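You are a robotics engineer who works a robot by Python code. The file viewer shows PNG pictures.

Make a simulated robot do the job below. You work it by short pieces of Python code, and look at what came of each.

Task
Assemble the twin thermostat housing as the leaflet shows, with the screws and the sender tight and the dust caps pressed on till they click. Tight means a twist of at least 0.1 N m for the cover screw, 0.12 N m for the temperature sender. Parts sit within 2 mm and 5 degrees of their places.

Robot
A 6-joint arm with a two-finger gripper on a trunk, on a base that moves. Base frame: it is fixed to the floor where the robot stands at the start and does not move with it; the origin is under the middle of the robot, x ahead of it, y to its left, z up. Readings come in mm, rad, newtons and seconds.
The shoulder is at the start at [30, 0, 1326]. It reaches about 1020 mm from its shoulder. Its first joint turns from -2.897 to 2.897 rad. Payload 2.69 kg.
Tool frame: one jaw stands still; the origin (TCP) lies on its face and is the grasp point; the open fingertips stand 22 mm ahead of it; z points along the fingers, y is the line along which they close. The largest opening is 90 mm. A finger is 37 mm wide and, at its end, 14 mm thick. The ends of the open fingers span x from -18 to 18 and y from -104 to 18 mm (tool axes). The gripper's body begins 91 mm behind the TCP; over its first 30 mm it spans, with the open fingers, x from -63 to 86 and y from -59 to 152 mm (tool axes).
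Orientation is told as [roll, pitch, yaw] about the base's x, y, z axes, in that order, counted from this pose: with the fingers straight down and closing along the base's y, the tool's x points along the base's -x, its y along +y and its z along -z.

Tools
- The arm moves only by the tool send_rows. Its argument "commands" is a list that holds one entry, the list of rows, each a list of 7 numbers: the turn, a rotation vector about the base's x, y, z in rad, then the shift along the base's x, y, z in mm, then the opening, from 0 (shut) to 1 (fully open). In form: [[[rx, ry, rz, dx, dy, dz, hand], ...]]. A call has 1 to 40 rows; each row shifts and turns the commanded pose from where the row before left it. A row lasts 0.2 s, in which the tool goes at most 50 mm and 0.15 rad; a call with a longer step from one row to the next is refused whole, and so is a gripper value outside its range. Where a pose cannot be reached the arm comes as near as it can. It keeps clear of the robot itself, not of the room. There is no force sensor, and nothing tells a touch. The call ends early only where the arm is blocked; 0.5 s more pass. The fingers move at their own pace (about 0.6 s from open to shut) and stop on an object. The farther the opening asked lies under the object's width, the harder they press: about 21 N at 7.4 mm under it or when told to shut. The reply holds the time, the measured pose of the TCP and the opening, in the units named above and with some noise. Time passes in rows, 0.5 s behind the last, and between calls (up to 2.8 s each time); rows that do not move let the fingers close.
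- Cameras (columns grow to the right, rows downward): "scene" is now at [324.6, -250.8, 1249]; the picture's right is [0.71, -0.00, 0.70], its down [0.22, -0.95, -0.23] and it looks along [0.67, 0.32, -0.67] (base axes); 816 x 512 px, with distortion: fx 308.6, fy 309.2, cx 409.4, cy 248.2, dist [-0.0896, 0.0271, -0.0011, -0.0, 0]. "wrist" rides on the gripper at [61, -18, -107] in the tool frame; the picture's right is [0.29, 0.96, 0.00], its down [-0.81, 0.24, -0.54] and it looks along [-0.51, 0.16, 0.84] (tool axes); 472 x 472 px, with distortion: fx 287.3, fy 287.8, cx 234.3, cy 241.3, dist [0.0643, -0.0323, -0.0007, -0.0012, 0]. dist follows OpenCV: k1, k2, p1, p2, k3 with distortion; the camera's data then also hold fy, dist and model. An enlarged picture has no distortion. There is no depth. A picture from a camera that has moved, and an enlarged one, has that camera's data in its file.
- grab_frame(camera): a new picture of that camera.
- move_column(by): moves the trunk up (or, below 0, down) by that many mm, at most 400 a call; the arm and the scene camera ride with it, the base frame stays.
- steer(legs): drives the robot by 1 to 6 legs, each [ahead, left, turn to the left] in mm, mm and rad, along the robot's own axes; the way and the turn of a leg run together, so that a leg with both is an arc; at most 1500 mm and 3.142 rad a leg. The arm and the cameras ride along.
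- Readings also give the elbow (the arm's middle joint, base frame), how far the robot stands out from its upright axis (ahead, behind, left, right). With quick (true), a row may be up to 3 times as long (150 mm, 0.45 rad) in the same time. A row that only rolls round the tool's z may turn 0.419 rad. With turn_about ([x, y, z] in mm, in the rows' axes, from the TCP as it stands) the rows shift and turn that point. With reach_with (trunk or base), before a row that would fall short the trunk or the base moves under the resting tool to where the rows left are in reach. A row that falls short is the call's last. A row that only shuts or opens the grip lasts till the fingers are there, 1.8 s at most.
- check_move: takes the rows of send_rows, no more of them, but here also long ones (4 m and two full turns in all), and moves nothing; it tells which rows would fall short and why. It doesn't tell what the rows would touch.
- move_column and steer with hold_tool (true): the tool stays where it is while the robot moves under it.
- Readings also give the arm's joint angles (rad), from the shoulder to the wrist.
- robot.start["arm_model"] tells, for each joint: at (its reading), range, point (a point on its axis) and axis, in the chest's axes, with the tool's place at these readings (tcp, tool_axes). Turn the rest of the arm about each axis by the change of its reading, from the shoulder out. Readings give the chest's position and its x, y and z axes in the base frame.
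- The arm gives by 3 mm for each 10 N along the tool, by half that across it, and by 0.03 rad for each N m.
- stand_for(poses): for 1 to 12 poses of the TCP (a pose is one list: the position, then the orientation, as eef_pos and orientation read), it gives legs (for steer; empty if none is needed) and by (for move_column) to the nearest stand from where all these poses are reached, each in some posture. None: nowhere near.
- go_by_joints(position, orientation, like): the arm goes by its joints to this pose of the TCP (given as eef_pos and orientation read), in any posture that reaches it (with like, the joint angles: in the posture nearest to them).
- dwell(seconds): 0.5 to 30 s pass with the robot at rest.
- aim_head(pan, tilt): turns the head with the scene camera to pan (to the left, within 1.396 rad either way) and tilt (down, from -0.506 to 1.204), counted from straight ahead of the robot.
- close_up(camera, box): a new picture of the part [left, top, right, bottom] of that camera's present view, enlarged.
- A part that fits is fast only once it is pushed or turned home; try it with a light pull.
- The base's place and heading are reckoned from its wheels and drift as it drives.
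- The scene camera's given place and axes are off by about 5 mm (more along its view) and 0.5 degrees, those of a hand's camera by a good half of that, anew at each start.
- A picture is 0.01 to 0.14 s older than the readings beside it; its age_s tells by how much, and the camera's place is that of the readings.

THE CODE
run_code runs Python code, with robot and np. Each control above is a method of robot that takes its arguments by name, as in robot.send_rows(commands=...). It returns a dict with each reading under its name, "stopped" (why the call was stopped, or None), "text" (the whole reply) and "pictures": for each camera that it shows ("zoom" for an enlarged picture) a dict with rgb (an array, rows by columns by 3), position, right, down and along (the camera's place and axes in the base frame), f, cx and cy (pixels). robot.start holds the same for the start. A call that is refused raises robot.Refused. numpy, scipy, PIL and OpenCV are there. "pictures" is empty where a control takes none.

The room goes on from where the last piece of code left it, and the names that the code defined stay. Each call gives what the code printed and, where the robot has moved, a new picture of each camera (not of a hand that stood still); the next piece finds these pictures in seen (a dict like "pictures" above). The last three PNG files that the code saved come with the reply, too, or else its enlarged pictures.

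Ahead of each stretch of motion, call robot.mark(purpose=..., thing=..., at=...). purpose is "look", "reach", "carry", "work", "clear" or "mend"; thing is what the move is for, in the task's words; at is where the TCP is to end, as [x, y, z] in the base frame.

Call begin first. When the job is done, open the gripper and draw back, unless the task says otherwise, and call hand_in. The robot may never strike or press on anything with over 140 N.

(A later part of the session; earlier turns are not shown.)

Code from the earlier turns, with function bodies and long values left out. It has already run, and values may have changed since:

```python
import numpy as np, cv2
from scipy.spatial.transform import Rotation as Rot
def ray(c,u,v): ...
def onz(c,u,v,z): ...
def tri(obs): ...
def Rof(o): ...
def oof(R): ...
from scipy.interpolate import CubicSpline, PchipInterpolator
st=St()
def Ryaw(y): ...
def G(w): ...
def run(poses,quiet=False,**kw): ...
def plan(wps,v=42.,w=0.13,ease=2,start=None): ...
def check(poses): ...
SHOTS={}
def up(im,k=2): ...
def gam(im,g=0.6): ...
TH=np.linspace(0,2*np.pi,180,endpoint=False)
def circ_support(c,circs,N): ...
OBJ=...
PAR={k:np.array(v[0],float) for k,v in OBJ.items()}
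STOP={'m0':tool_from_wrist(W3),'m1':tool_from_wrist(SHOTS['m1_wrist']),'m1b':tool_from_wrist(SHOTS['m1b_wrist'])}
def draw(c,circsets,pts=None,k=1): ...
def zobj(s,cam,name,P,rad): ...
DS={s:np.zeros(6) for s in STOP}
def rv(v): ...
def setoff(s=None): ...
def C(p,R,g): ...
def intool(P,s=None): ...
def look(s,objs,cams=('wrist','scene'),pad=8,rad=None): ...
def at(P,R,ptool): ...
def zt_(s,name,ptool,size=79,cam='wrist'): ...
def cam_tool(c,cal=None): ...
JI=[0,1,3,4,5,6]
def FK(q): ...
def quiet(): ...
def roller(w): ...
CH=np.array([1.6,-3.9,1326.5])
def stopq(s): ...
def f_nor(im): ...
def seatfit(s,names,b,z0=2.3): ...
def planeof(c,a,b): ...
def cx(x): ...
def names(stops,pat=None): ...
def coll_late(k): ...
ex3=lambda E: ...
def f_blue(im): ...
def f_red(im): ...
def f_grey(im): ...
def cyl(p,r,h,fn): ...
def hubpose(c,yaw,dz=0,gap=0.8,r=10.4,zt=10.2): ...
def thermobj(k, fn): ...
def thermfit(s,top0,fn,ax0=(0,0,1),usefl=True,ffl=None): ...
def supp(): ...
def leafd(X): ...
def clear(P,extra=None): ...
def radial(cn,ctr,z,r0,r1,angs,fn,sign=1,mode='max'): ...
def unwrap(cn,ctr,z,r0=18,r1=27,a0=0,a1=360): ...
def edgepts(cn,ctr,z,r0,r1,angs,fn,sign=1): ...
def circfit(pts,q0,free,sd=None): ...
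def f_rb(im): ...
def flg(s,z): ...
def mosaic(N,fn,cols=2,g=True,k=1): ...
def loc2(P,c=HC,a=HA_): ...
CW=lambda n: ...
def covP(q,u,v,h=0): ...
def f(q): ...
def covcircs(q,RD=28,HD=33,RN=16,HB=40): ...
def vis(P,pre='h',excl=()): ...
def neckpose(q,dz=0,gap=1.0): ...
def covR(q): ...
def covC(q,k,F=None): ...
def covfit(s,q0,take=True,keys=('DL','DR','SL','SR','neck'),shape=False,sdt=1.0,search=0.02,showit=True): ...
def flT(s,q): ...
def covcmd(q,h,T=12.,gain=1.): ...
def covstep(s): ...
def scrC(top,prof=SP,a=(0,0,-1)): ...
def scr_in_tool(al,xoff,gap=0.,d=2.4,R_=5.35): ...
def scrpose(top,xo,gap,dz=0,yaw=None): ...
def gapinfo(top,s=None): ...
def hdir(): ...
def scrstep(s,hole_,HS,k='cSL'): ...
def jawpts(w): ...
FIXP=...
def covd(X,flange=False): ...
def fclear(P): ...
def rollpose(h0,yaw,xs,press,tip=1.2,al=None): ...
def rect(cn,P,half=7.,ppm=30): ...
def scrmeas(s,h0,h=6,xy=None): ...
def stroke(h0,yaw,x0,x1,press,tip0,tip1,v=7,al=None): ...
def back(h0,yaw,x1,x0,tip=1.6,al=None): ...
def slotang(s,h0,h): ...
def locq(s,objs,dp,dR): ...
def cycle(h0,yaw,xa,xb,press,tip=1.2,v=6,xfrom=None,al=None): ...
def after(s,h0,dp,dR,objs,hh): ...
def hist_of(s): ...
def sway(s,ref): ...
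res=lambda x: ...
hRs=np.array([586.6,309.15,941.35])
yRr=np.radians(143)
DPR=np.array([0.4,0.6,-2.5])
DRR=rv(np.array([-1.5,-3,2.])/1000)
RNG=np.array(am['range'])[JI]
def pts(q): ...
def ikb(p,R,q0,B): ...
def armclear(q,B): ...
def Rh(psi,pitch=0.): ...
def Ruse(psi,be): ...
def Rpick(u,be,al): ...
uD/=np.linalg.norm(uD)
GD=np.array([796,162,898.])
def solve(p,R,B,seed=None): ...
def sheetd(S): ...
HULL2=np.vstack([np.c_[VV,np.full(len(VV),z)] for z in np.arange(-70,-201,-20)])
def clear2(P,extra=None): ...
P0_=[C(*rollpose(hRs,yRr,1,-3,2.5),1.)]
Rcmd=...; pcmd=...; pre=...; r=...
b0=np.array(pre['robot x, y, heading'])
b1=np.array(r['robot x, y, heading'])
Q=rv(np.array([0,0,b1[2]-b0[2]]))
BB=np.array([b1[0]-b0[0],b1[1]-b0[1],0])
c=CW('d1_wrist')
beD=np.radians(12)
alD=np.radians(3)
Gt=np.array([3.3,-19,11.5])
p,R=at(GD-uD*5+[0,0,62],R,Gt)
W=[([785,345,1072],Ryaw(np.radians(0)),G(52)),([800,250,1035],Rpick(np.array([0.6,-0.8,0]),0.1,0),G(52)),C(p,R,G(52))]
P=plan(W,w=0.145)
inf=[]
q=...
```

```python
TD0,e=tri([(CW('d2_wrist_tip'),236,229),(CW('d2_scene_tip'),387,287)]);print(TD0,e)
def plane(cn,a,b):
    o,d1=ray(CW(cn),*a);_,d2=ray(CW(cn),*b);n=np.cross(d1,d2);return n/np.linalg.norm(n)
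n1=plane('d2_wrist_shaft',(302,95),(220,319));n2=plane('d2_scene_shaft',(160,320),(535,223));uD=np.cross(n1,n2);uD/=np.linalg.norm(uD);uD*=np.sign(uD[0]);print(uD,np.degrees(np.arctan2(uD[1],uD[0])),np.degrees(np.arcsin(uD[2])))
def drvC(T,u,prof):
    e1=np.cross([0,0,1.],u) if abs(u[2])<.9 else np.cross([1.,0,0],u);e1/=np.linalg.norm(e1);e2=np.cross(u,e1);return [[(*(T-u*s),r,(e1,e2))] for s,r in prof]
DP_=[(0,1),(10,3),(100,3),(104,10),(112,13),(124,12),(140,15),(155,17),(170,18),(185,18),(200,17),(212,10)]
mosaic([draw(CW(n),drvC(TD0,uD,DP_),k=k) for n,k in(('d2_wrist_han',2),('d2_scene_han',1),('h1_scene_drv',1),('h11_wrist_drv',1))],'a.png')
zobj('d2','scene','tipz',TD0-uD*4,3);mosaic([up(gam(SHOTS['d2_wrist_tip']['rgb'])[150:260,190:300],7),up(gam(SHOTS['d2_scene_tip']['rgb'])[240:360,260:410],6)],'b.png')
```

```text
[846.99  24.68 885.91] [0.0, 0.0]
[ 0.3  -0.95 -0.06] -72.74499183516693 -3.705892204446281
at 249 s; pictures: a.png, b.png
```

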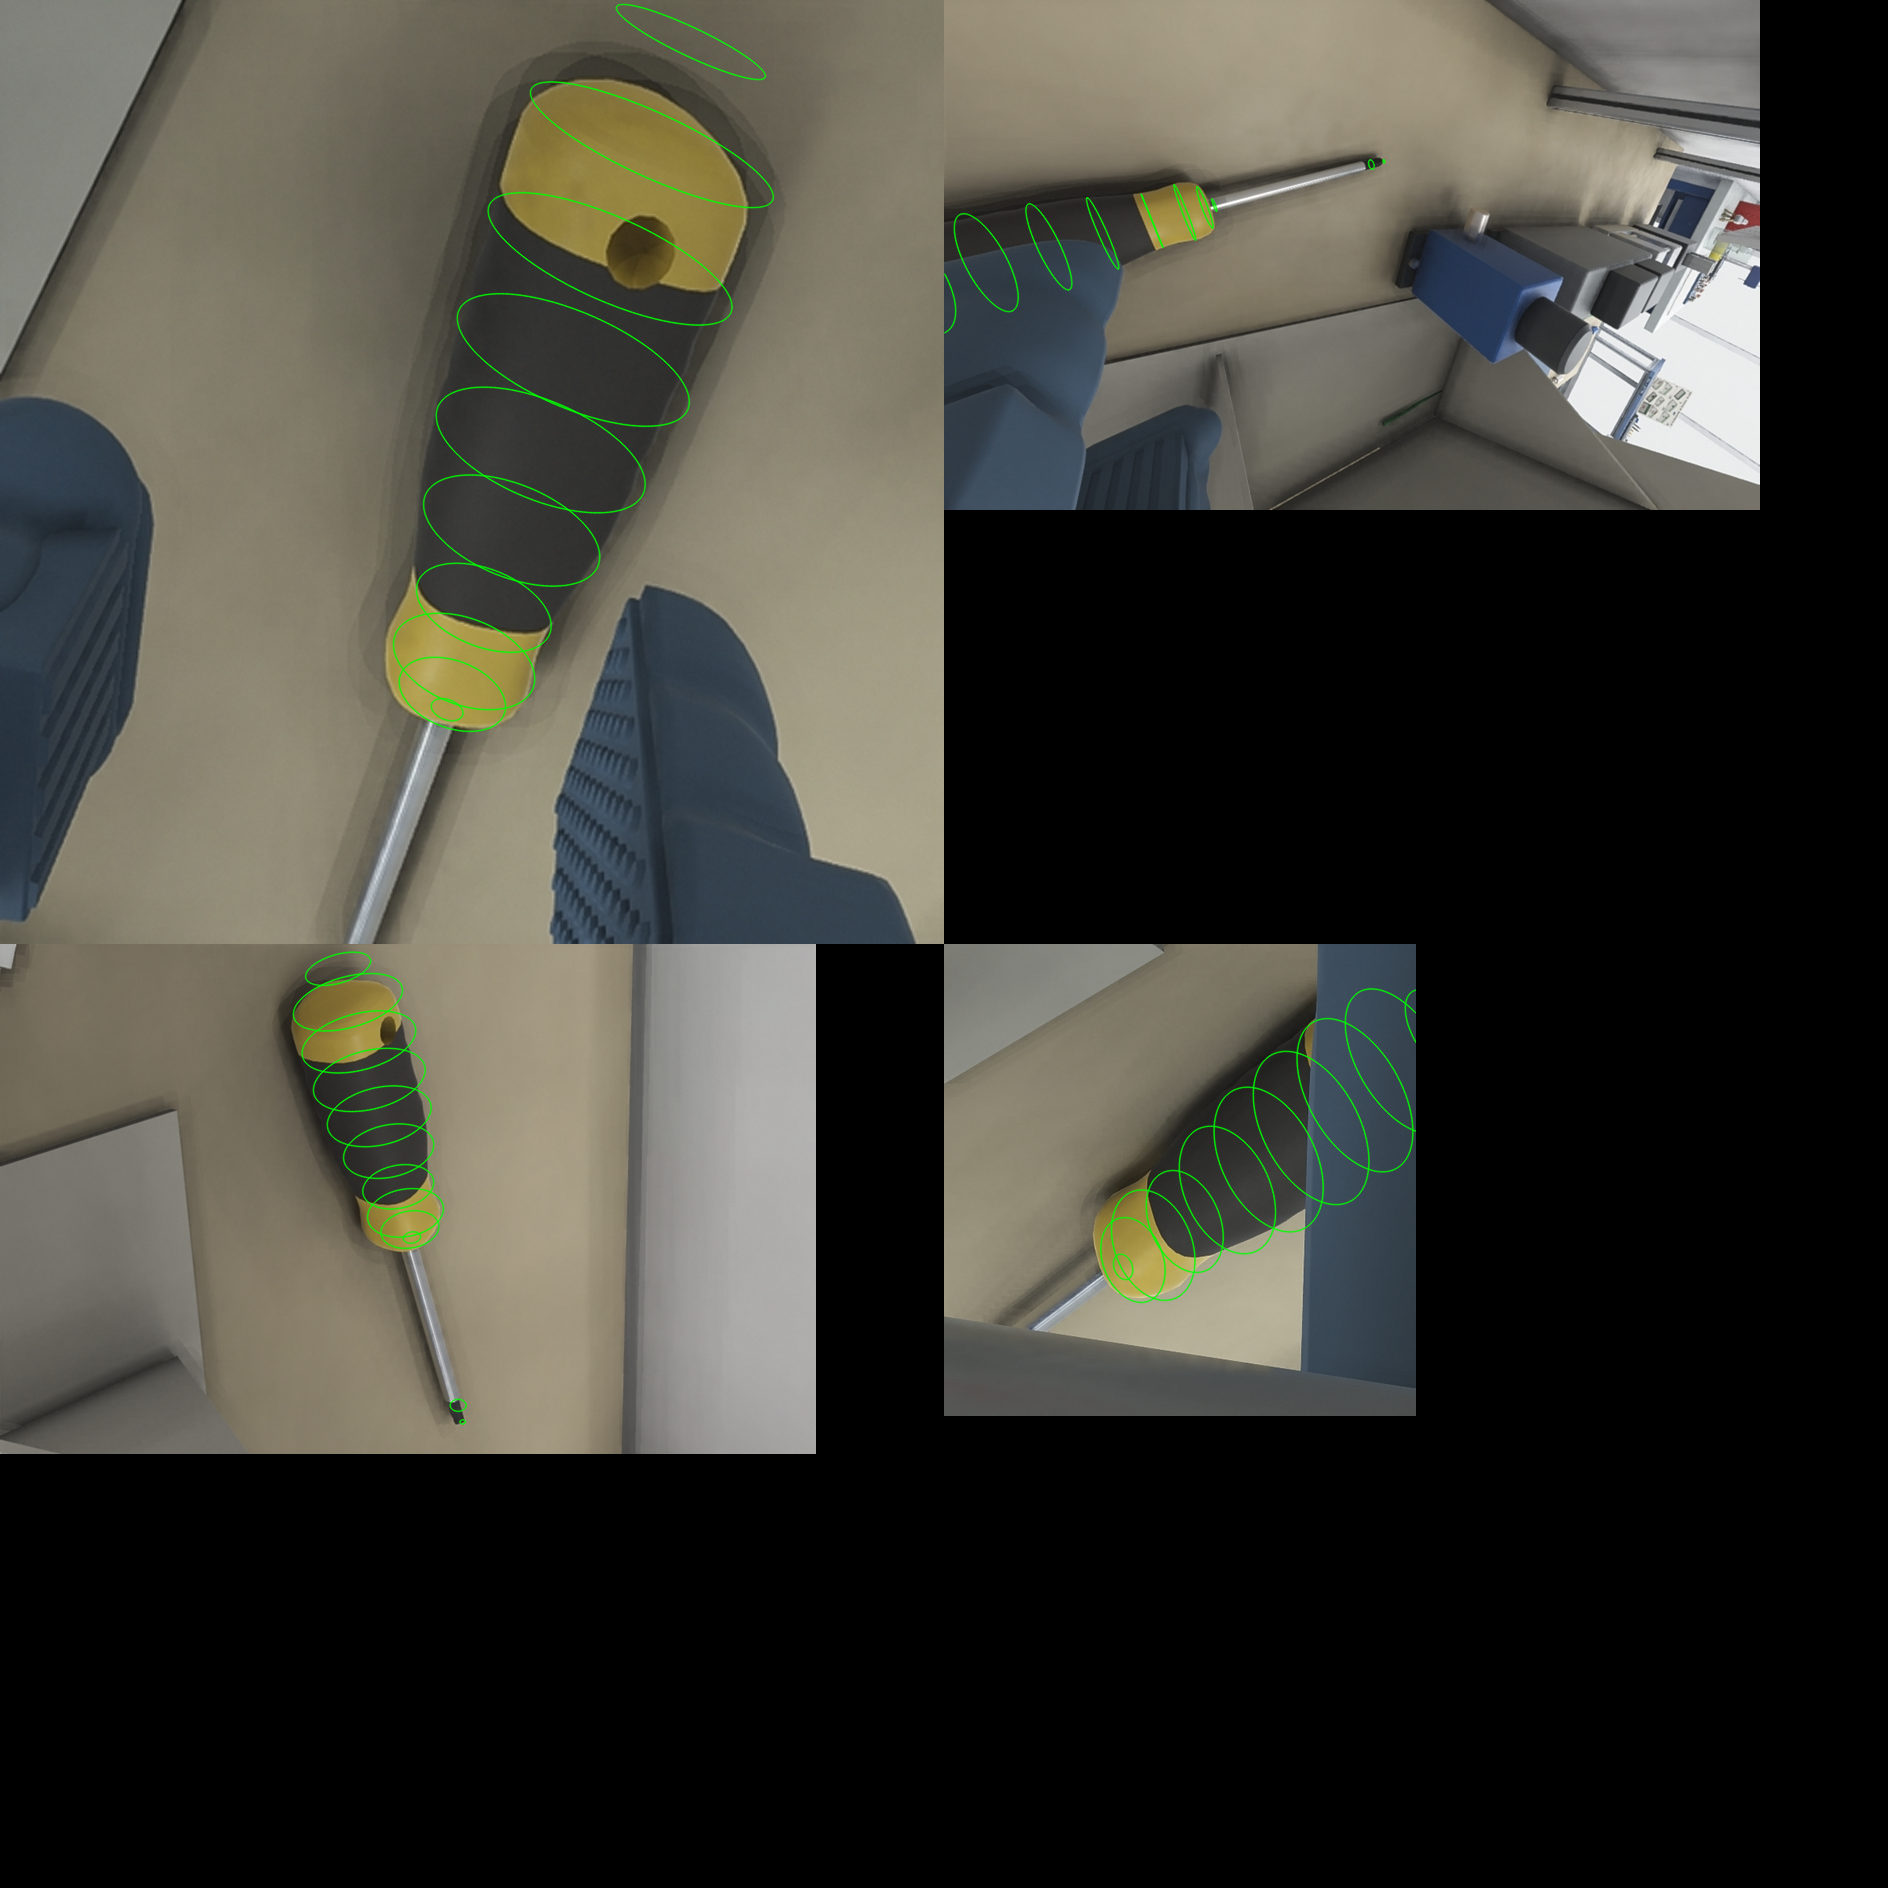

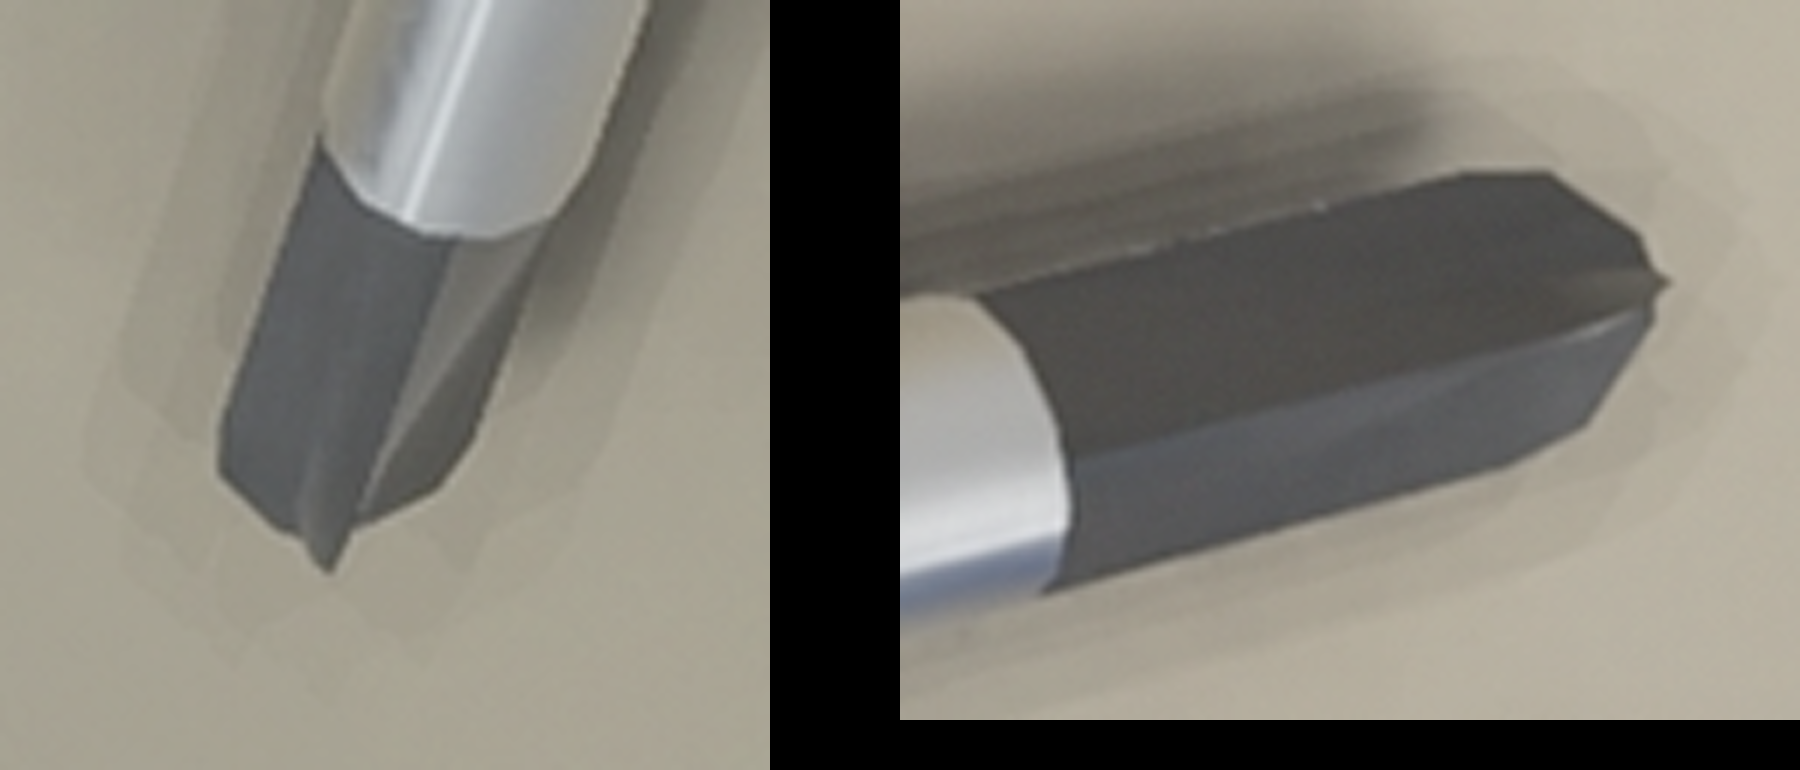

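```python
import inspect
print([k for k in SHOTS if k.startswith('d2') or k.startswith('d1')])
print(TD0,uD,Gt,beD,alD)
mosaic(['d2_wrist','d2_scene'],'a.png',2,g=True,k=1)
```

```text
['d1_wrist', 'd1_scene', 'd1_wrist_cDL', 'd1_wrist_bLB', 'd2_wrist', 'd2_scene', 'd2_wrist_tip', 'd2_wrist_han', 'd2_wrist_shaft', 'd2_scene_tip', 'd2_scene_han', 'd2_scene_shaft', 'd2_scene_tipz']
[846.99  24.68 885.91] [ 0.3  -0.95 -0.06] [  3.3 -19.   11.5] 0.20943951023931956 0.05235987755982989
at 249 s; pictures: a.png
```

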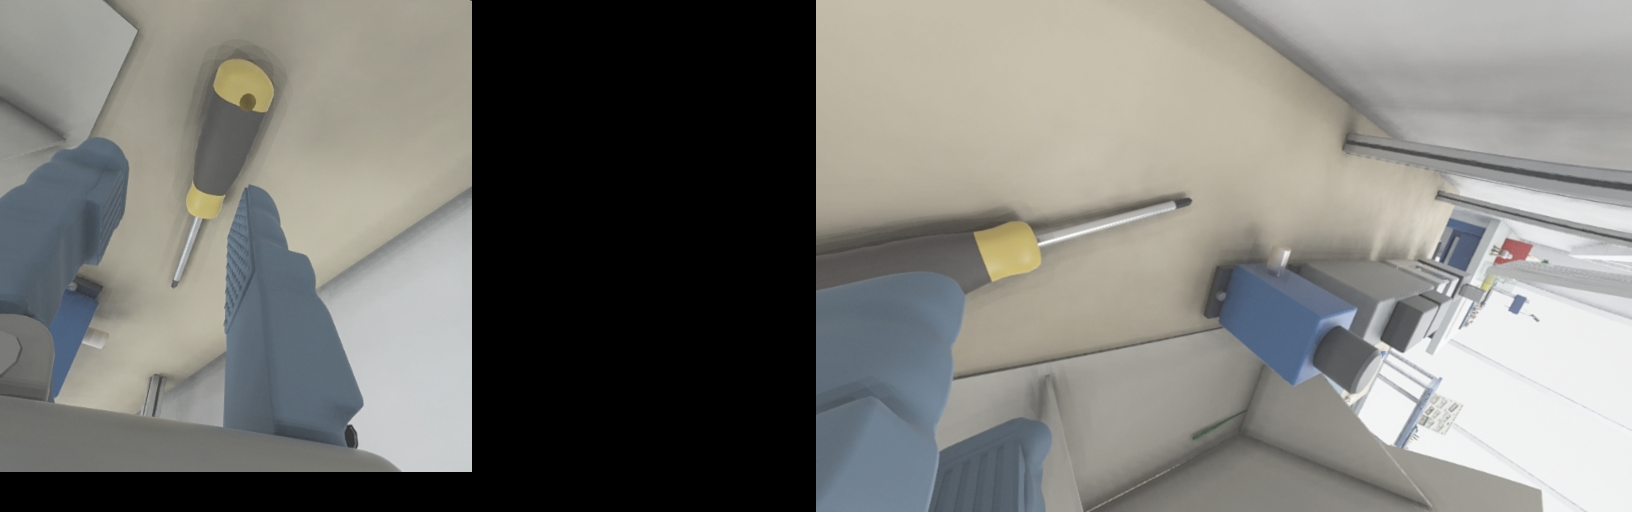

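```python
prof=[(0,1),(10,3),(100,3),(112,13),(124,12),(140,15),(155,16.5),(195,16.5)]
ims=[]
for n in ['d2_wrist_han','d2_scene_han','d2_wrist_tip','d2_scene_tip']:
    c=CW(n);print(n,c['position'],c['rgb'].shape)
    im=gam(c['rgb']).copy()
    for s_,r_ in prof:
        cs=drvC(TD0,uD,[(s_,r_)])[0]
        h,pt=circ_support(c,cs,np.c_[np.cos(TH),np.sin(TH)])
        cv2.polylines(im,[np.round(pt*16).astype(np.int32)],True,(0,255,0),1,cv2.LINE_AA,4)
    ims.append(im)
mosaic(ims,'a.png',2)
Rp=Rpick(uD,beD,alD);print(Rp,oof(Rp),oof(st.R))
GD=TD0-uD*155;print(GD,at(GD,Rp,Gt)[0])
for w in (30,33,36,52): print(w,roller(w))
```

```text
d2_wrist_han [ 759.75  235.13 1074.79] (472, 472, 3)
d2_scene_han [ 881.38  153.83 1062.23] (510, 816, 3)
d2_wrist_tip [ 759.75  235.13 1074.79] (472, 472, 3)
d2_scene_tip [ 881.38  153.83 1062.23] (510, 816, 3)
[[-0.28  0.95  0.09]
 [ 0.95  0.29 -0.12]
 [-0.14  0.05 -0.99]] [ 0.05 -0.14 -1.28] [ 0.05 -0.12 -1.22]
[801.11 172.39 895.93] [819.12 176.24 908.76]
30 [  0.   -38.2   11.87]
33 [  0.   -41.2   12.14]
36 [  0.   -44.2   12.31]
52 [  0.   -60.2   11.63]
at 249 s; pictures: a.png
```

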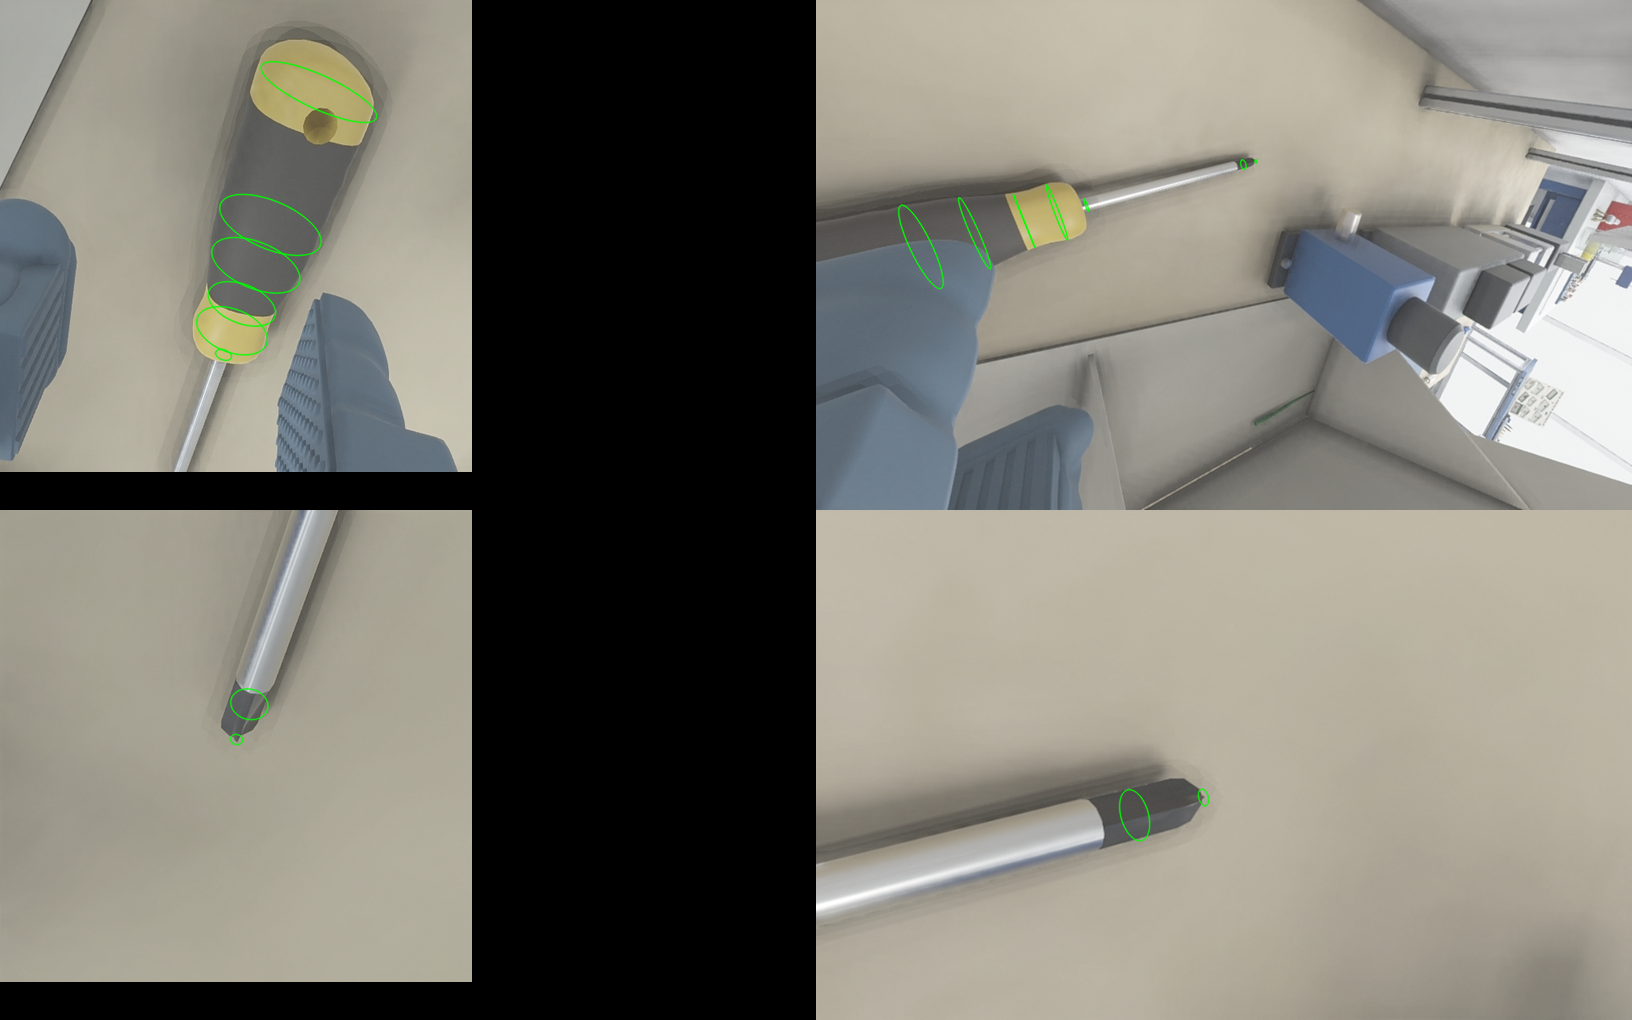

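```python
GD=TD0-uD*155+np.array([-1.2,-0.4,0])
uD2=(TD0-GD)/np.linalg.norm(TD0-GD)
Gt=np.array([3.3,-19.,11.5])
Rp=Rpick(uD2,beD,alD);pg,_=at(GD,Rp,Gt)
for w in (52,33): print(w,(pg+jawpts(w)@Rp.T)[:,2].min())
print((pg+FIXP@Rp.T)[:,2].min(),pg)
P=plan([C(pg+[0,0,25],Rp,G(52)),C(pg+[0,0,1],Rp,G(52))],v=22)
print(len(P),clear2(P),check(P))
```

```text
52 884.7043779781849
33 885.2560975918533
882.3553921642424 [817.89 175.99 908.76]
5 [51, 51, 50, 47, 46] every row is in reach
at 249 s; pictures: scene, wrist
```

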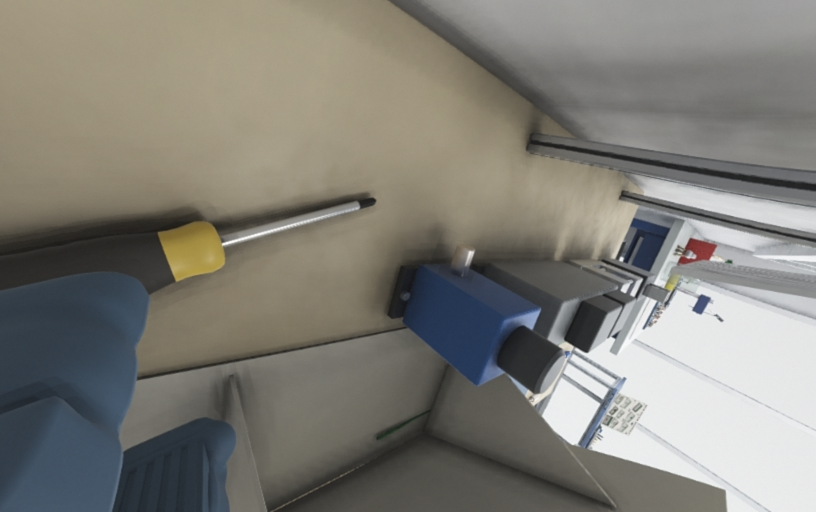

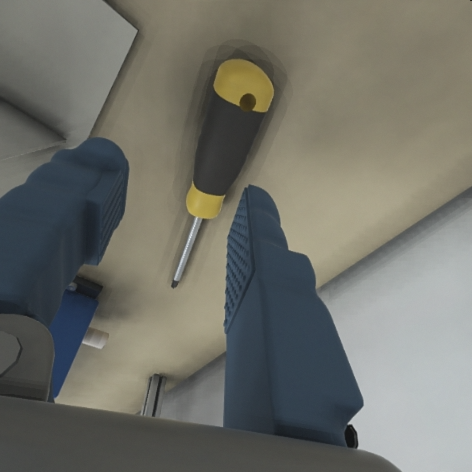

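```python
print(STOP['d2'][0],DS['d2']);setoff('d2')
robot.mark(purpose='reach',thing='screwdriver',at=[float(x) for x in pg])
P=plan([C(pg+[0,0,25],Rp,G(52)),C(pg+[0,0,1.2],Rp,G(52))],v=22)
run(P)
look('d3',[])
for cam in ('wrist','scene'):
    zobj('d3',cam,'tip',TD0,15);zobj('d3',cam,'han',GD,45)
ims=[]
for n in ['d3_wrist_han','d3_scene_han','d3_wrist_tip','d3_scene_tip']:
    if n not in SHOTS: continue
    c=CW(n);im=gam(c['rgb']).copy()
    for s_,r_ in prof:
        cs=drvC(TD0,uD2,[(s_,r_)])[0]
        h,pt=circ_support(c,cs,np.c_[np.cos(TH),np.sin(TH)])
        cv2.polylines(im,[np.round(pt*16).astype(np.int32)],True,(0,255,0),1,cv2.LINE_AA,4)
    ims.append(im)
mosaic(ims,'a.png',2)
```

```text
[811.68 169.93 972.85] [0. 0. 0. 0. 0. 0.]
true [811.68 169.93 972.85] [0.0458, -0.1257, -1.2194] cmd-true [ 0.94  1.02 -1.42] [ 7.56 -2.92  1.66]
t 250.9 cmd [818.84 177.   908.55] [0.058, -0.138, -1.272] meas [818.0, 177.1, 909.0] [0.056, -0.144, -1.269] err [-0.84  0.1   0.45] w 51.9 chest [166.6, 30.3, 1325.1] J [-0.286, 1.185, 0.0, 1.393, -0.291, 0.52, 1.803]
at 251 s; pictures: scene, wrist, a.png
```

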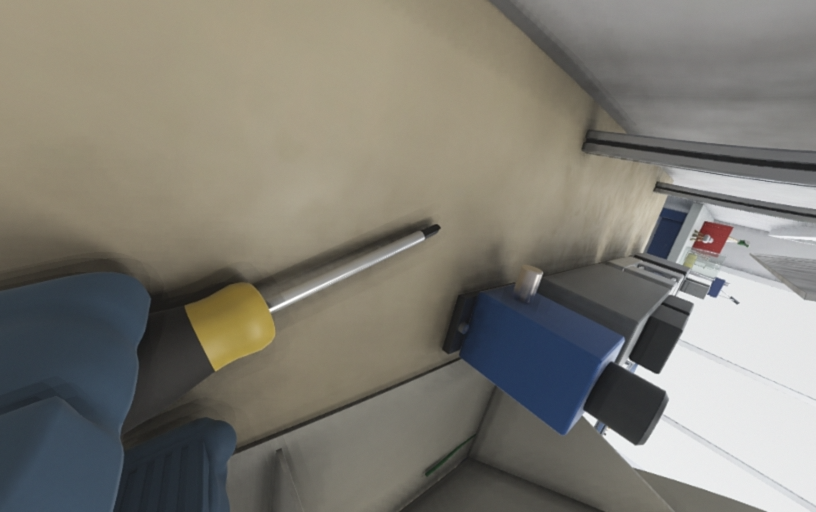

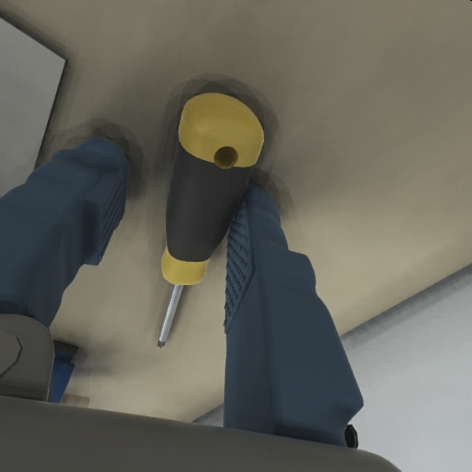

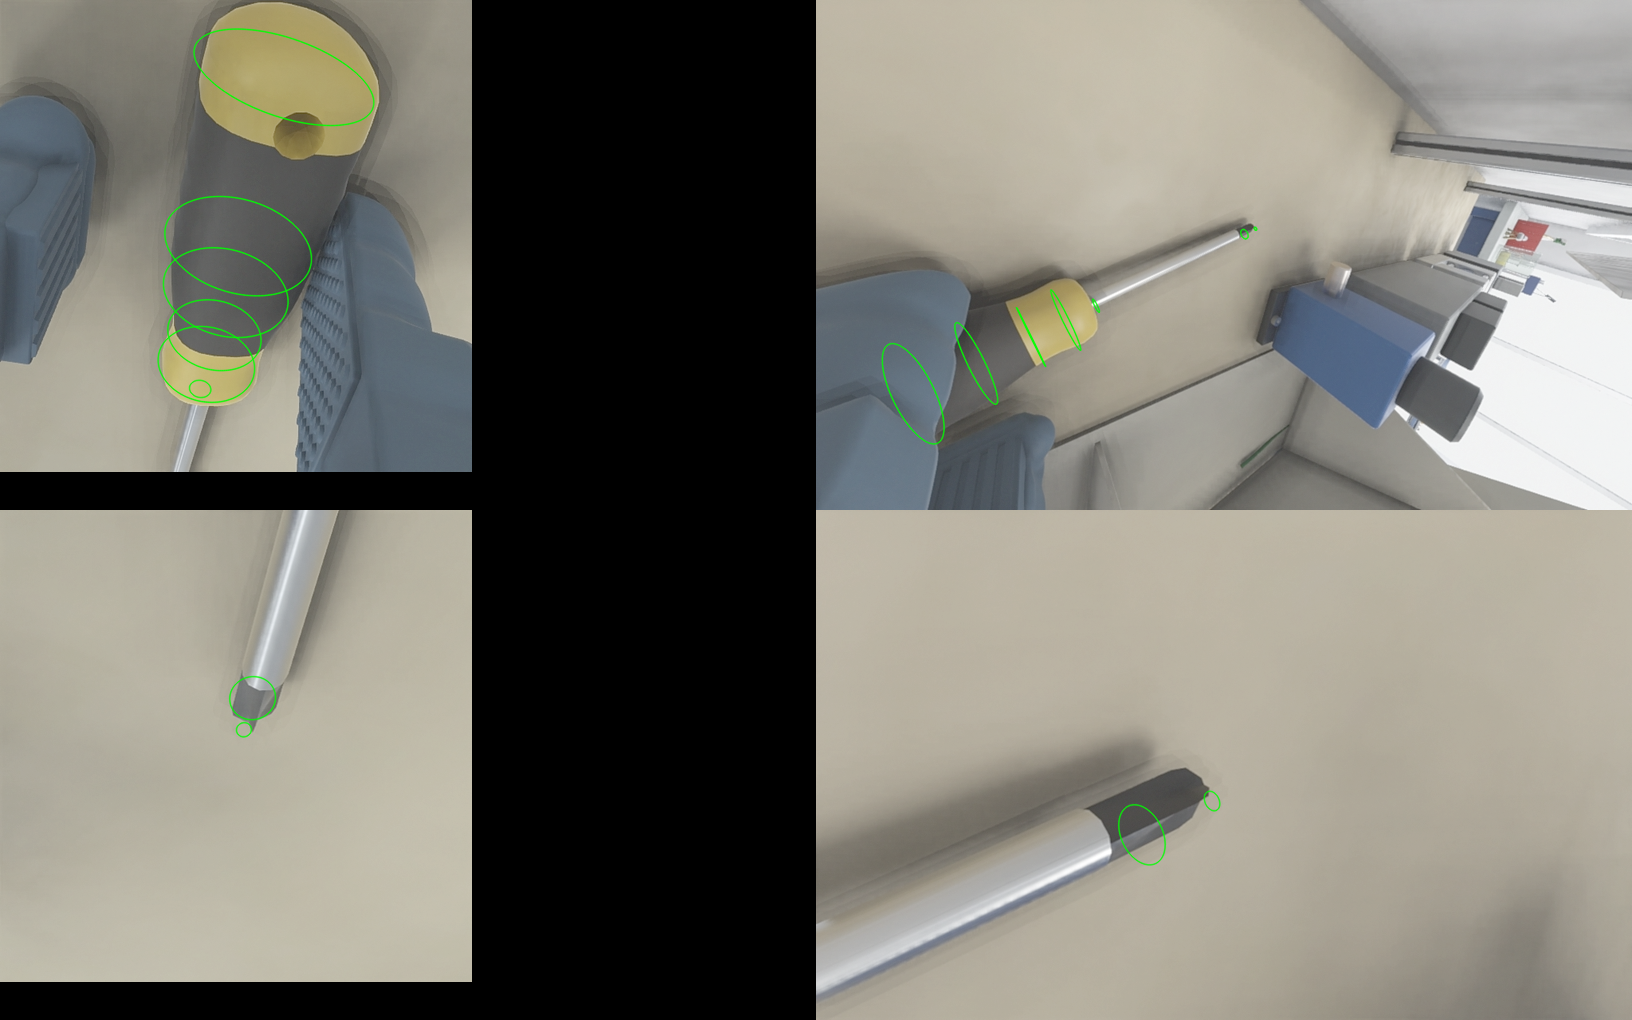

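```python
T,e=tri([(cam_tool(SHOTS['d3_wrist_tip']),250,221),(cam_tool(SHOTS['d3_scene_tip']),391,280)]);print(T,e,intool(TD0,'d3'))
PICK=(st.p.copy(),st.R.copy())
robot.mark(purpose='reach',thing='screwdriver',at=[float(x) for x in pg])
run([(st.p,st.R,0.)])
look('d4',[])
for cam in ('wrist','scene'):
    zt_('d4','tip',T,79 if cam=='wrist' else 136,cam);zobj('d4',cam,'han',GD,45)
mosaic(['d4_wrist_han','d4_scene_han','d4_wrist_tip','d4_scene_tip'],'a.png',2)
```

```text
[-147.96  -19.33   43.72] [0.29, 0.29] [-148.27  -20.39   43.7 ]
t 252.1 cmd [818.84 177.   908.55] [0.058, -0.138, -1.272] meas [817.0, 176.4, 908.8] [0.054, -0.144, -1.27] err [-1.84 -0.6   0.25] w 32.9 chest [166.7, 30.3, 1325.0] J [-0.284, 1.187, 0.0, 1.388, -0.29, 0.525, 1.798]
at 252 s; pictures: scene, wrist, a.png
```

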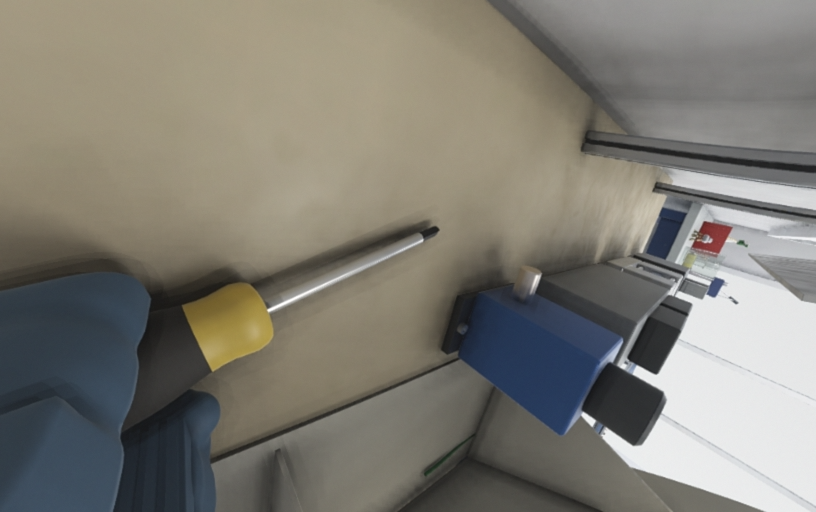

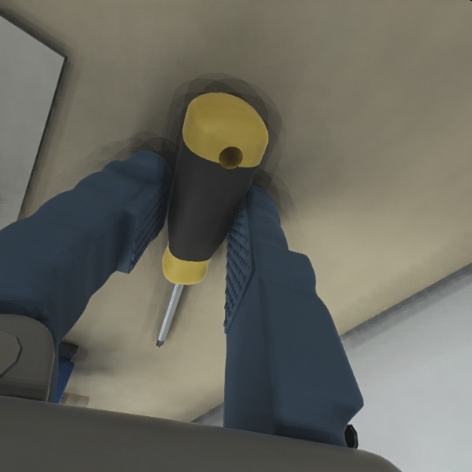

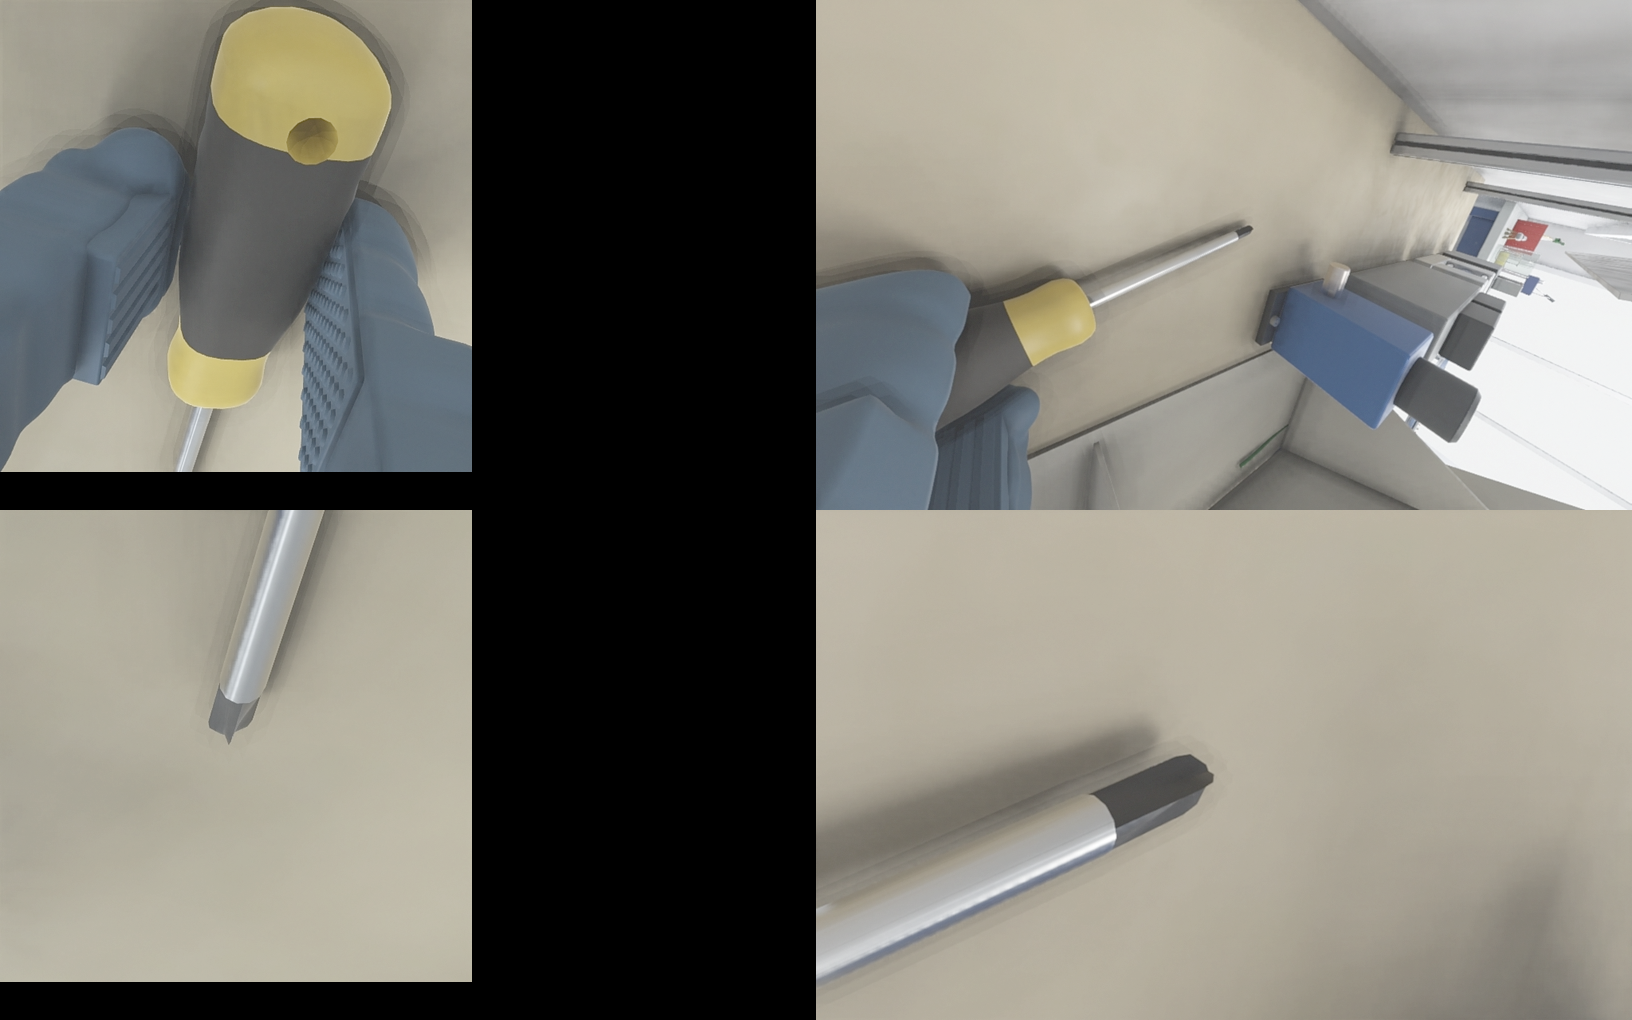

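```python
T,e=tri([(cam_tool(SHOTS['d4_wrist_tip']),229,230),(cam_tool(SHOTS['d4_scene_tip']),395,268)]);print(T,e)
TT=T.copy();HT=np.array([3.3,-17.3,11.5]);uT=(TT-HT)/np.linalg.norm(TT-HT);print(uT,np.degrees(np.arctan2(uT[2],-uT[0])))
def Rdrv(psi,u=None):
    """tool orientation with held driver axis u (tool) pointing straight down, tool z heading psi"""
    u=uT if u is None else u
    f=np.array([0,0,1.])-u*u[2];f/=np.linalg.norm(f)
    Mt=np.c_[f,np.cross(-u,f),-u]
    Mw=np.c_[[np.cos(psi),np.sin(psi),0],[-np.sin(psi),np.cos(psi),0],[0,0,1.]]
    return Mw@Mt.T
ZF=941.35
SL=np.array([566.15,455.2,ZF+4.0]);SR=np.array([586.6,309.15,ZF+3.7])
Ru=Rdrv(np.radians(2));pu,_=at(SL+[0,0,30],Ru,TT);print(pu,oof(Ru))
print(st.last['joints'] if 'joints' in st.last else st.last.keys())
```

```text
[-146.86  -20.4    43.82] [0.01, 0.01]
[-0.98 -0.02  0.21] 12.145741890201545
[ 554.9   437.43 1128.52] [ 0.1   1.36 -3.01]
dict_keys(['stopped', 'text', 'time', 'eef_pos', 'orientation', 'width', 'joint angles', 'elbow', "joints allow a turn about the tool's z of", 'trunk travel left (down, up)', 'robot x, y, heading', 'stands out', 'chest position', 'chest axes', 'head pan, tilt', 'pictures'])
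at 252 s; pictures: none, as the robot has not moved
```

```python
J=np.array(st.last['joint angles']);print(J,JI,RNG)
q0=J[JI];print(q0,FK(q0)[0]+CH+BB,st.mp)
q0=ikb(st.p,st.R,q0,BB)
p1=st.p+[0,10,60];q1=ikb(p1,st.R,q0,BB)
qu=solve(pu,Ru,BB);print(q1,qu)
for s5 in (-2.5,-1.8,-0.6):
  for s7 in (0,2,-2,3):
    try:
        q=ikb(pu,Ru,[0.8,0.9,2.0,s5,1.2,s7],BB);print(s5,s7,q,np.linalg.norm(FK(q)[0]+CH+BB-pu))
    except Exception as e: print(e)
```

```text
[-0.28  1.19  0.    1.39 -0.29  0.53  1.8 ] [0, 1, 3, 4, 5, 6] [[-2.86  2.86]
 [-1.47  2.06]
 [ 0.03  2.57]
 [-2.86  2.86]
 [-2.01  2.01]
 [-3.    3.  ]]
[-0.28  1.19  1.39 -0.29  0.53  1.8 ] [816.48 173.1  913.3 ] [817.  176.4 908.8]
[-0.3   1.09  1.42 -0.24  0.59  1.77] [-1.26  0.9   2.13 -1.89  1.32 -0.12]
-2.5 0 [-1.26  0.9   2.13 -1.89  1.32 -0.12] 4.458858067900651e-12
-2.5 2 [-1.26  0.9   2.13 -1.89  1.32 -0.12] 6.110601430180708e-12
-2.5 -2 [-1.26  0.9   2.13 -1.89  1.32 -0.12] 6.938623537128991e-13
-2.5 3 [-1.26  0.9   2.13 -1.89  1.32  6.16] 3.8129182394162375e-11
-1.8 0 [-1.26  0.9   2.13 -1.89  1.32 -0.12] 2.3437142008433856e-13
-1.8 2 [-1.26  0.9   2.13 -1.89  1.32 -0.12] 1.9915974202038118e-11
-1.8 -2 [-1.26  0.9   2.13 -1.89  1.32 -0.12] 6.801269340014046e-11
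-1.8 3 [-1.26  0.9   2.13 -1.89  1.32  6.16] 4.98798976161204e-13
-0.6 0 [-1.26  0.9   2.13  4.39  1.32 -0.12] 3.383270819650664e-10
-0.6 2 [-1.26  0.9   2.13  4.39  1.32 -0.12] 2.3592501441880133e-08
-0.6 -2 [-1.26  0.9   2.13 -1.89  1.32 -0.12] 5.934627159212227e-13
-0.6 3 [-1.26  0.9   2.13  1.25 -1.32  3.02] 2.5421149729252077e-13
at 252 s; pictures: none, as the robot has not moved
```

```python
DRV=np.array([TT-uT*s for s in np.linspace(0,203,15)])
def jpath(qs,B,n=None,v=42.,w=0.125,ease=2):
    qs=np.array(qs);d=np.r_[0,np.cumsum(np.linalg.norm(np.diff(qs,axis=0),axis=1))]
    f=PchipInterpolator(d,qs);ss=np.linspace(0,d[-1],400);Fs=[FK(f(s)) for s in ss]
    c=np.r_[0,np.cumsum([max(np.linalg.norm(b[0]-a[0])/v,np.linalg.norm(Rot.from_matrix(b[1]@a[1].T).as_rotvec())/w)+1e-9 for a,b in zip(Fs[:-1],Fs[1:])])]
    n=int(np.ceil(c[-1]+ease*.99));k=np.arange(n)+.5;sp=np.minimum(1,np.minimum(k,n-k)/ease)
    u=np.interp(np.cumsum(sp)/sp.sum()*c[-1],c,ss)
    return [(FK(f(s))[0]+CH+B,FK(f(s))[1],f(s)) for s in u]
def rpt(Q):
    for p,R,q in Q:
        H=p+np.vstack([HULL2,FIXP,jawpts(33)])@R.T;D=p+DRV@R.T
        print(p.round(0),'tip',D[0].round(0),'sheet hand',int(sheetd(H).min()),'drv',int(sheetd(D).min()),'arm',int(armclear(q,BB)),'xmax',int(H[:,0].max()),'ymax',int(H[:,1].max()),'zmin',int(H[:,2].min()),q.round(2))
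qa=ikb(st.p+[0,3,30],st.R,q0,BB)
qb=ikb(st.p+[-8,70,95],st.R,q0,BB)
qc=qb*0.5+qu*0.5;qc=ikb(FK(qc)[0]+CH+BB+[0,0,25],FK(qc)[1],qc,BB)
qd=ikb(pu+[8,6,25],Ru,qu,BB)
Q=jpath([q0,qa,qb,qc,qd,qu],BB);print(len(Q));rpt(Q)
```

```text
40
[818. 177. 919.] tip [846.  27. 895.] sheet hand 56 drv 94 arm 99 xmax 939 ymax 278 zmin 892 [-0.29  1.18  1.38 -0.27  0.54  1.78]
[821. 184. 949.] tip [849.  34. 925.] sheet hand 67 drv 104 arm 117 xmax 942 ymax 285 zmin 922 [-0.3   1.13  1.4  -0.25  0.57  1.78]
[821. 212. 980.] tip [847.  62. 955.] sheet hand 72 drv 116 arm 137 xmax 941 ymax 313 zmin 953 [-0.34  1.08  1.39 -0.24  0.62  1.81]
[ 811.  246. 1003.] tip [839.  96. 979.] sheet hand 75 drv 121 arm 158 xmax 932 ymax 346 zmin 976 [-0.39  1.05  1.39 -0.22  0.68  1.83]
[ 790.  276. 1018.] tip [831. 128. 998.] sheet hand 76 drv 122 arm 177 xmax 916 ymax 380 zmin 991 [-0.45  1.02  1.4  -0.24  0.73  1.81]
[ 772.  289. 1025.] tip [ 828.  146. 1011.] sheet hand 77 drv 126 arm 188 xmax 901 ymax 411 zmin 997 [-0.5   1.    1.41 -0.28  0.77  1.76]
[ 758.  295. 1028.] tip [ 829.  158. 1020.] sheet hand 73 drv 130 arm 196 xmax 888 ymax 433 zmin 999 [-0.53  0.99  1.44 -0.32  0.8   1.71]
[ 745.  297. 1030.] tip [ 831.  169. 1027.] sheet hand 69 drv 134 arm 201 xmax 874 ymax 449 zmin 1000 [-0.56  0.98  1.46 -0.37  0.82  1.66]
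[ 734.  297. 1032.] tip [ 833.  179. 1032.] sheet hand 66 drv 129 arm 205 xmax 860 ymax 461 zmin 1001 [-0.58  0.98  1.48 -0.41  0.84  1.6 ]
[ 724.  295. 1033.] tip [ 836.  189. 1036.] sheet hand 64 drv 119 arm 209 xmax 845 ymax 470 zmin 1001 [-0.6   0.97  1.5  -0.46  0.86  1.54]
[ 716.  293. 1034.] tip [ 839.  199. 1040.] sheet hand 62 drv 109 arm 212 xmax 830 ymax 476 zmin 1002 [-0.62  0.96  1.53 -0.51  0.87  1.48]
[ 708.  290. 1035.] tip [ 841.  211. 1042.] sheet hand 60 drv 98 arm 215 xmax 813 ymax 479 zmin 1003 [-0.64  0.96  1.55 -0.56  0.89  1.42]
[ 701.  287. 1036.] tip [ 842.  222. 1042.] sheet hand 55 drv 87 arm 218 xmax 796 ymax 479 zmin 1004 [-0.66  0.96  1.58 -0.61  0.9   1.36]
[ 695.  283. 1038.] tip [ 842.  235. 1043.] sheet hand 49 drv 76 arm 221 xmax 780 ymax 478 zmin 1006 [-0.68  0.95  1.6  -0.66  0.91  1.29]
[ 690.  280. 1039.] tip [ 841.  248. 1042.] sheet hand 45 drv 66 arm 224 xmax 766 ymax 477 zmin 1008 [-0.69  0.95  1.62 -0.71  0.92  1.23]
[ 685.  278. 1042.] tip [ 839.  262. 1040.] sheet hand 42 drv 57 arm 227 xmax 750 ymax 484 zmin 1011 [-0.71  0.94  1.65 -0.76  0.94  1.17]
[ 681.  276. 1044.] tip [ 835.  275. 1038.] sheet hand 40 drv 49 arm 231 xmax 742 ymax 490 zmin 1014 [-0.73  0.94  1.67 -0.81  0.95  1.11]
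[ 677.  274. 1047.] tip [ 830.  290. 1035.] sheet hand 40 drv 43 arm 236 xmax 733 ymax 494 zmin 1018 [-0.75  0.94  1.69 -0.86  0.96  1.05]
[ 673.  274. 1050.] tip [ 823.  304. 1032.] sheet hand 41 drv 38 arm 241 xmax 724 ymax 496 zmin 1023 [-0.77  0.93  1.72 -0.91  0.97  0.99]
[ 669.  274. 1054.] tip [ 815.  318. 1028.] sheet hand 43 drv 35 arm 248 xmax 713 ymax 496 zmin 1021 [-0.79  0.93  1.74 -0.96  0.99  0.93]
[ 666.  276. 1059.] tip [ 806.  333. 1025.] sheet hand 47 drv 35 arm 255 xmax 710 ymax 495 zmin 1016 [-0.81  0.92  1.76 -1.    1.    0.87]
[ 662.  280. 1064.] tip [ 795.  348. 1022.] sheet hand 51 drv 37 arm 265 xmax 708 ymax 492 zmin 1013 [-0.83  0.92  1.78 -1.05  1.02  0.81]
[ 659.  285. 1070.] tip [ 783.  362. 1020.] sheet hand 57 drv 41 arm 274 xmax 707 ymax 488 zmin 1011 [-0.86  0.91  1.81 -1.1   1.04  0.75]
[ 656.  290. 1075.] tip [ 770.  375. 1016.] sheet hand 64 drv 47 arm 283 xmax 705 ymax 483 zmin 1009 [-0.88  0.91  1.83 -1.15  1.05  0.69]
[ 653.  295. 1081.] tip [ 757.  387. 1013.] sheet hand 68 drv 54 arm 291 xmax 703 ymax 479 zmin 1009 [-0.9   0.9   1.85 -1.2   1.07  0.63]
[ 651.  302. 1086.] tip [ 743.  398. 1009.] sheet hand 72 drv 62 arm 299 xmax 699 ymax 478 zmin 1009 [-0.92  0.9   1.87 -1.26  1.08  0.56]
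[ 648.  309. 1091.] tip [ 729.  407. 1005.] sheet hand 77 drv 71 arm 306 xmax 696 ymax 480 zmin 1010 [-0.95  0.89  1.89 -1.31  1.09  0.5 ]
[ 645.  316. 1097.] tip [ 715.  416. 1001.] sheet hand 84 drv 83 arm 314 xmax 691 ymax 480 zmin 1012 [-0.97  0.89  1.91 -1.36  1.11  0.44]
[ 642.  325. 1102.] tip [700. 422. 997.] sheet hand 92 drv 95 arm 321 xmax 686 ymax 480 zmin 1015 [-0.99  0.88  1.93 -1.41  1.12  0.38]
[ 638.  334. 1106.] tip [686. 428. 994.] sheet hand 102 drv 109 arm 329 xmax 679 ymax 478 zmin 1019 [-1.01  0.88  1.96 -1.46  1.13  0.32]
[ 634.  344. 1111.] tip [671. 433. 991.] sheet hand 113 drv 124 arm 336 xmax 675 ymax 476 zmin 1024 [-1.03  0.88  1.98 -1.52  1.14  0.25]
[ 629.  354. 1116.] tip [657. 436. 988.] sheet hand 125 drv 141 arm 343 xmax 669 ymax 480 zmin 1030 [-1.06  0.87  2.   -1.57  1.16  0.19]
[ 623.  365. 1121.] tip [643. 439. 986.] sheet hand 138 drv 159 arm 350 xmax 661 ymax 484 zmin 1037 [-1.08  0.87  2.02 -1.62  1.17  0.13]
[ 616.  377. 1125.] tip [630. 441. 985.] sheet hand 153 drv 178 arm 358 xmax 652 ymax 487 zmin 1045 [-1.1   0.86  2.04 -1.68  1.19  0.07]
[ 608.  390. 1130.] tip [617. 443. 985.] sheet hand 165 drv 198 arm 366 xmax 641 ymax 489 zmin 1054 [-1.13  0.86  2.06 -1.73  1.2   0.01]
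[ 598.  403. 1135.] tip [604. 445. 986.] sheet hand 171 drv 220 arm 374 xmax 629 ymax 490 zmin 1062 [-1.15  0.85  2.08 -1.78  1.22 -0.06]
[ 587.  418. 1140.] tip [592. 448. 989.] sheet hand 176 drv 242 arm 383 xmax 614 ymax 493 zmin 1070 [-1.18  0.85  2.11 -1.83  1.24 -0.12]
[ 571.  435. 1148.] tip [579. 455. 995.] sheet hand 186 drv 255 arm 396 xmax 598 ymax 503 zmin 1080 [-1.22  0.85  2.13 -1.88  1.28 -0.17]
[ 558.  440. 1138.] tip [569. 458. 985.] sheet hand 188 drv 258 arm 399 xmax 585 ymax 507 zmin 1069 [-1.26  0.88  2.13 -1.89  1.32 -0.14]
[ 555.  437. 1129.] tip [566. 455. 975.] sheet hand 185 drv 255 arm 396 xmax 582 ymax 504 zmin 1059 [-1.26  0.9   2.13 -1.89  1.32 -0.12]
at 252 s; pictures: none, as the robot has not moved
```

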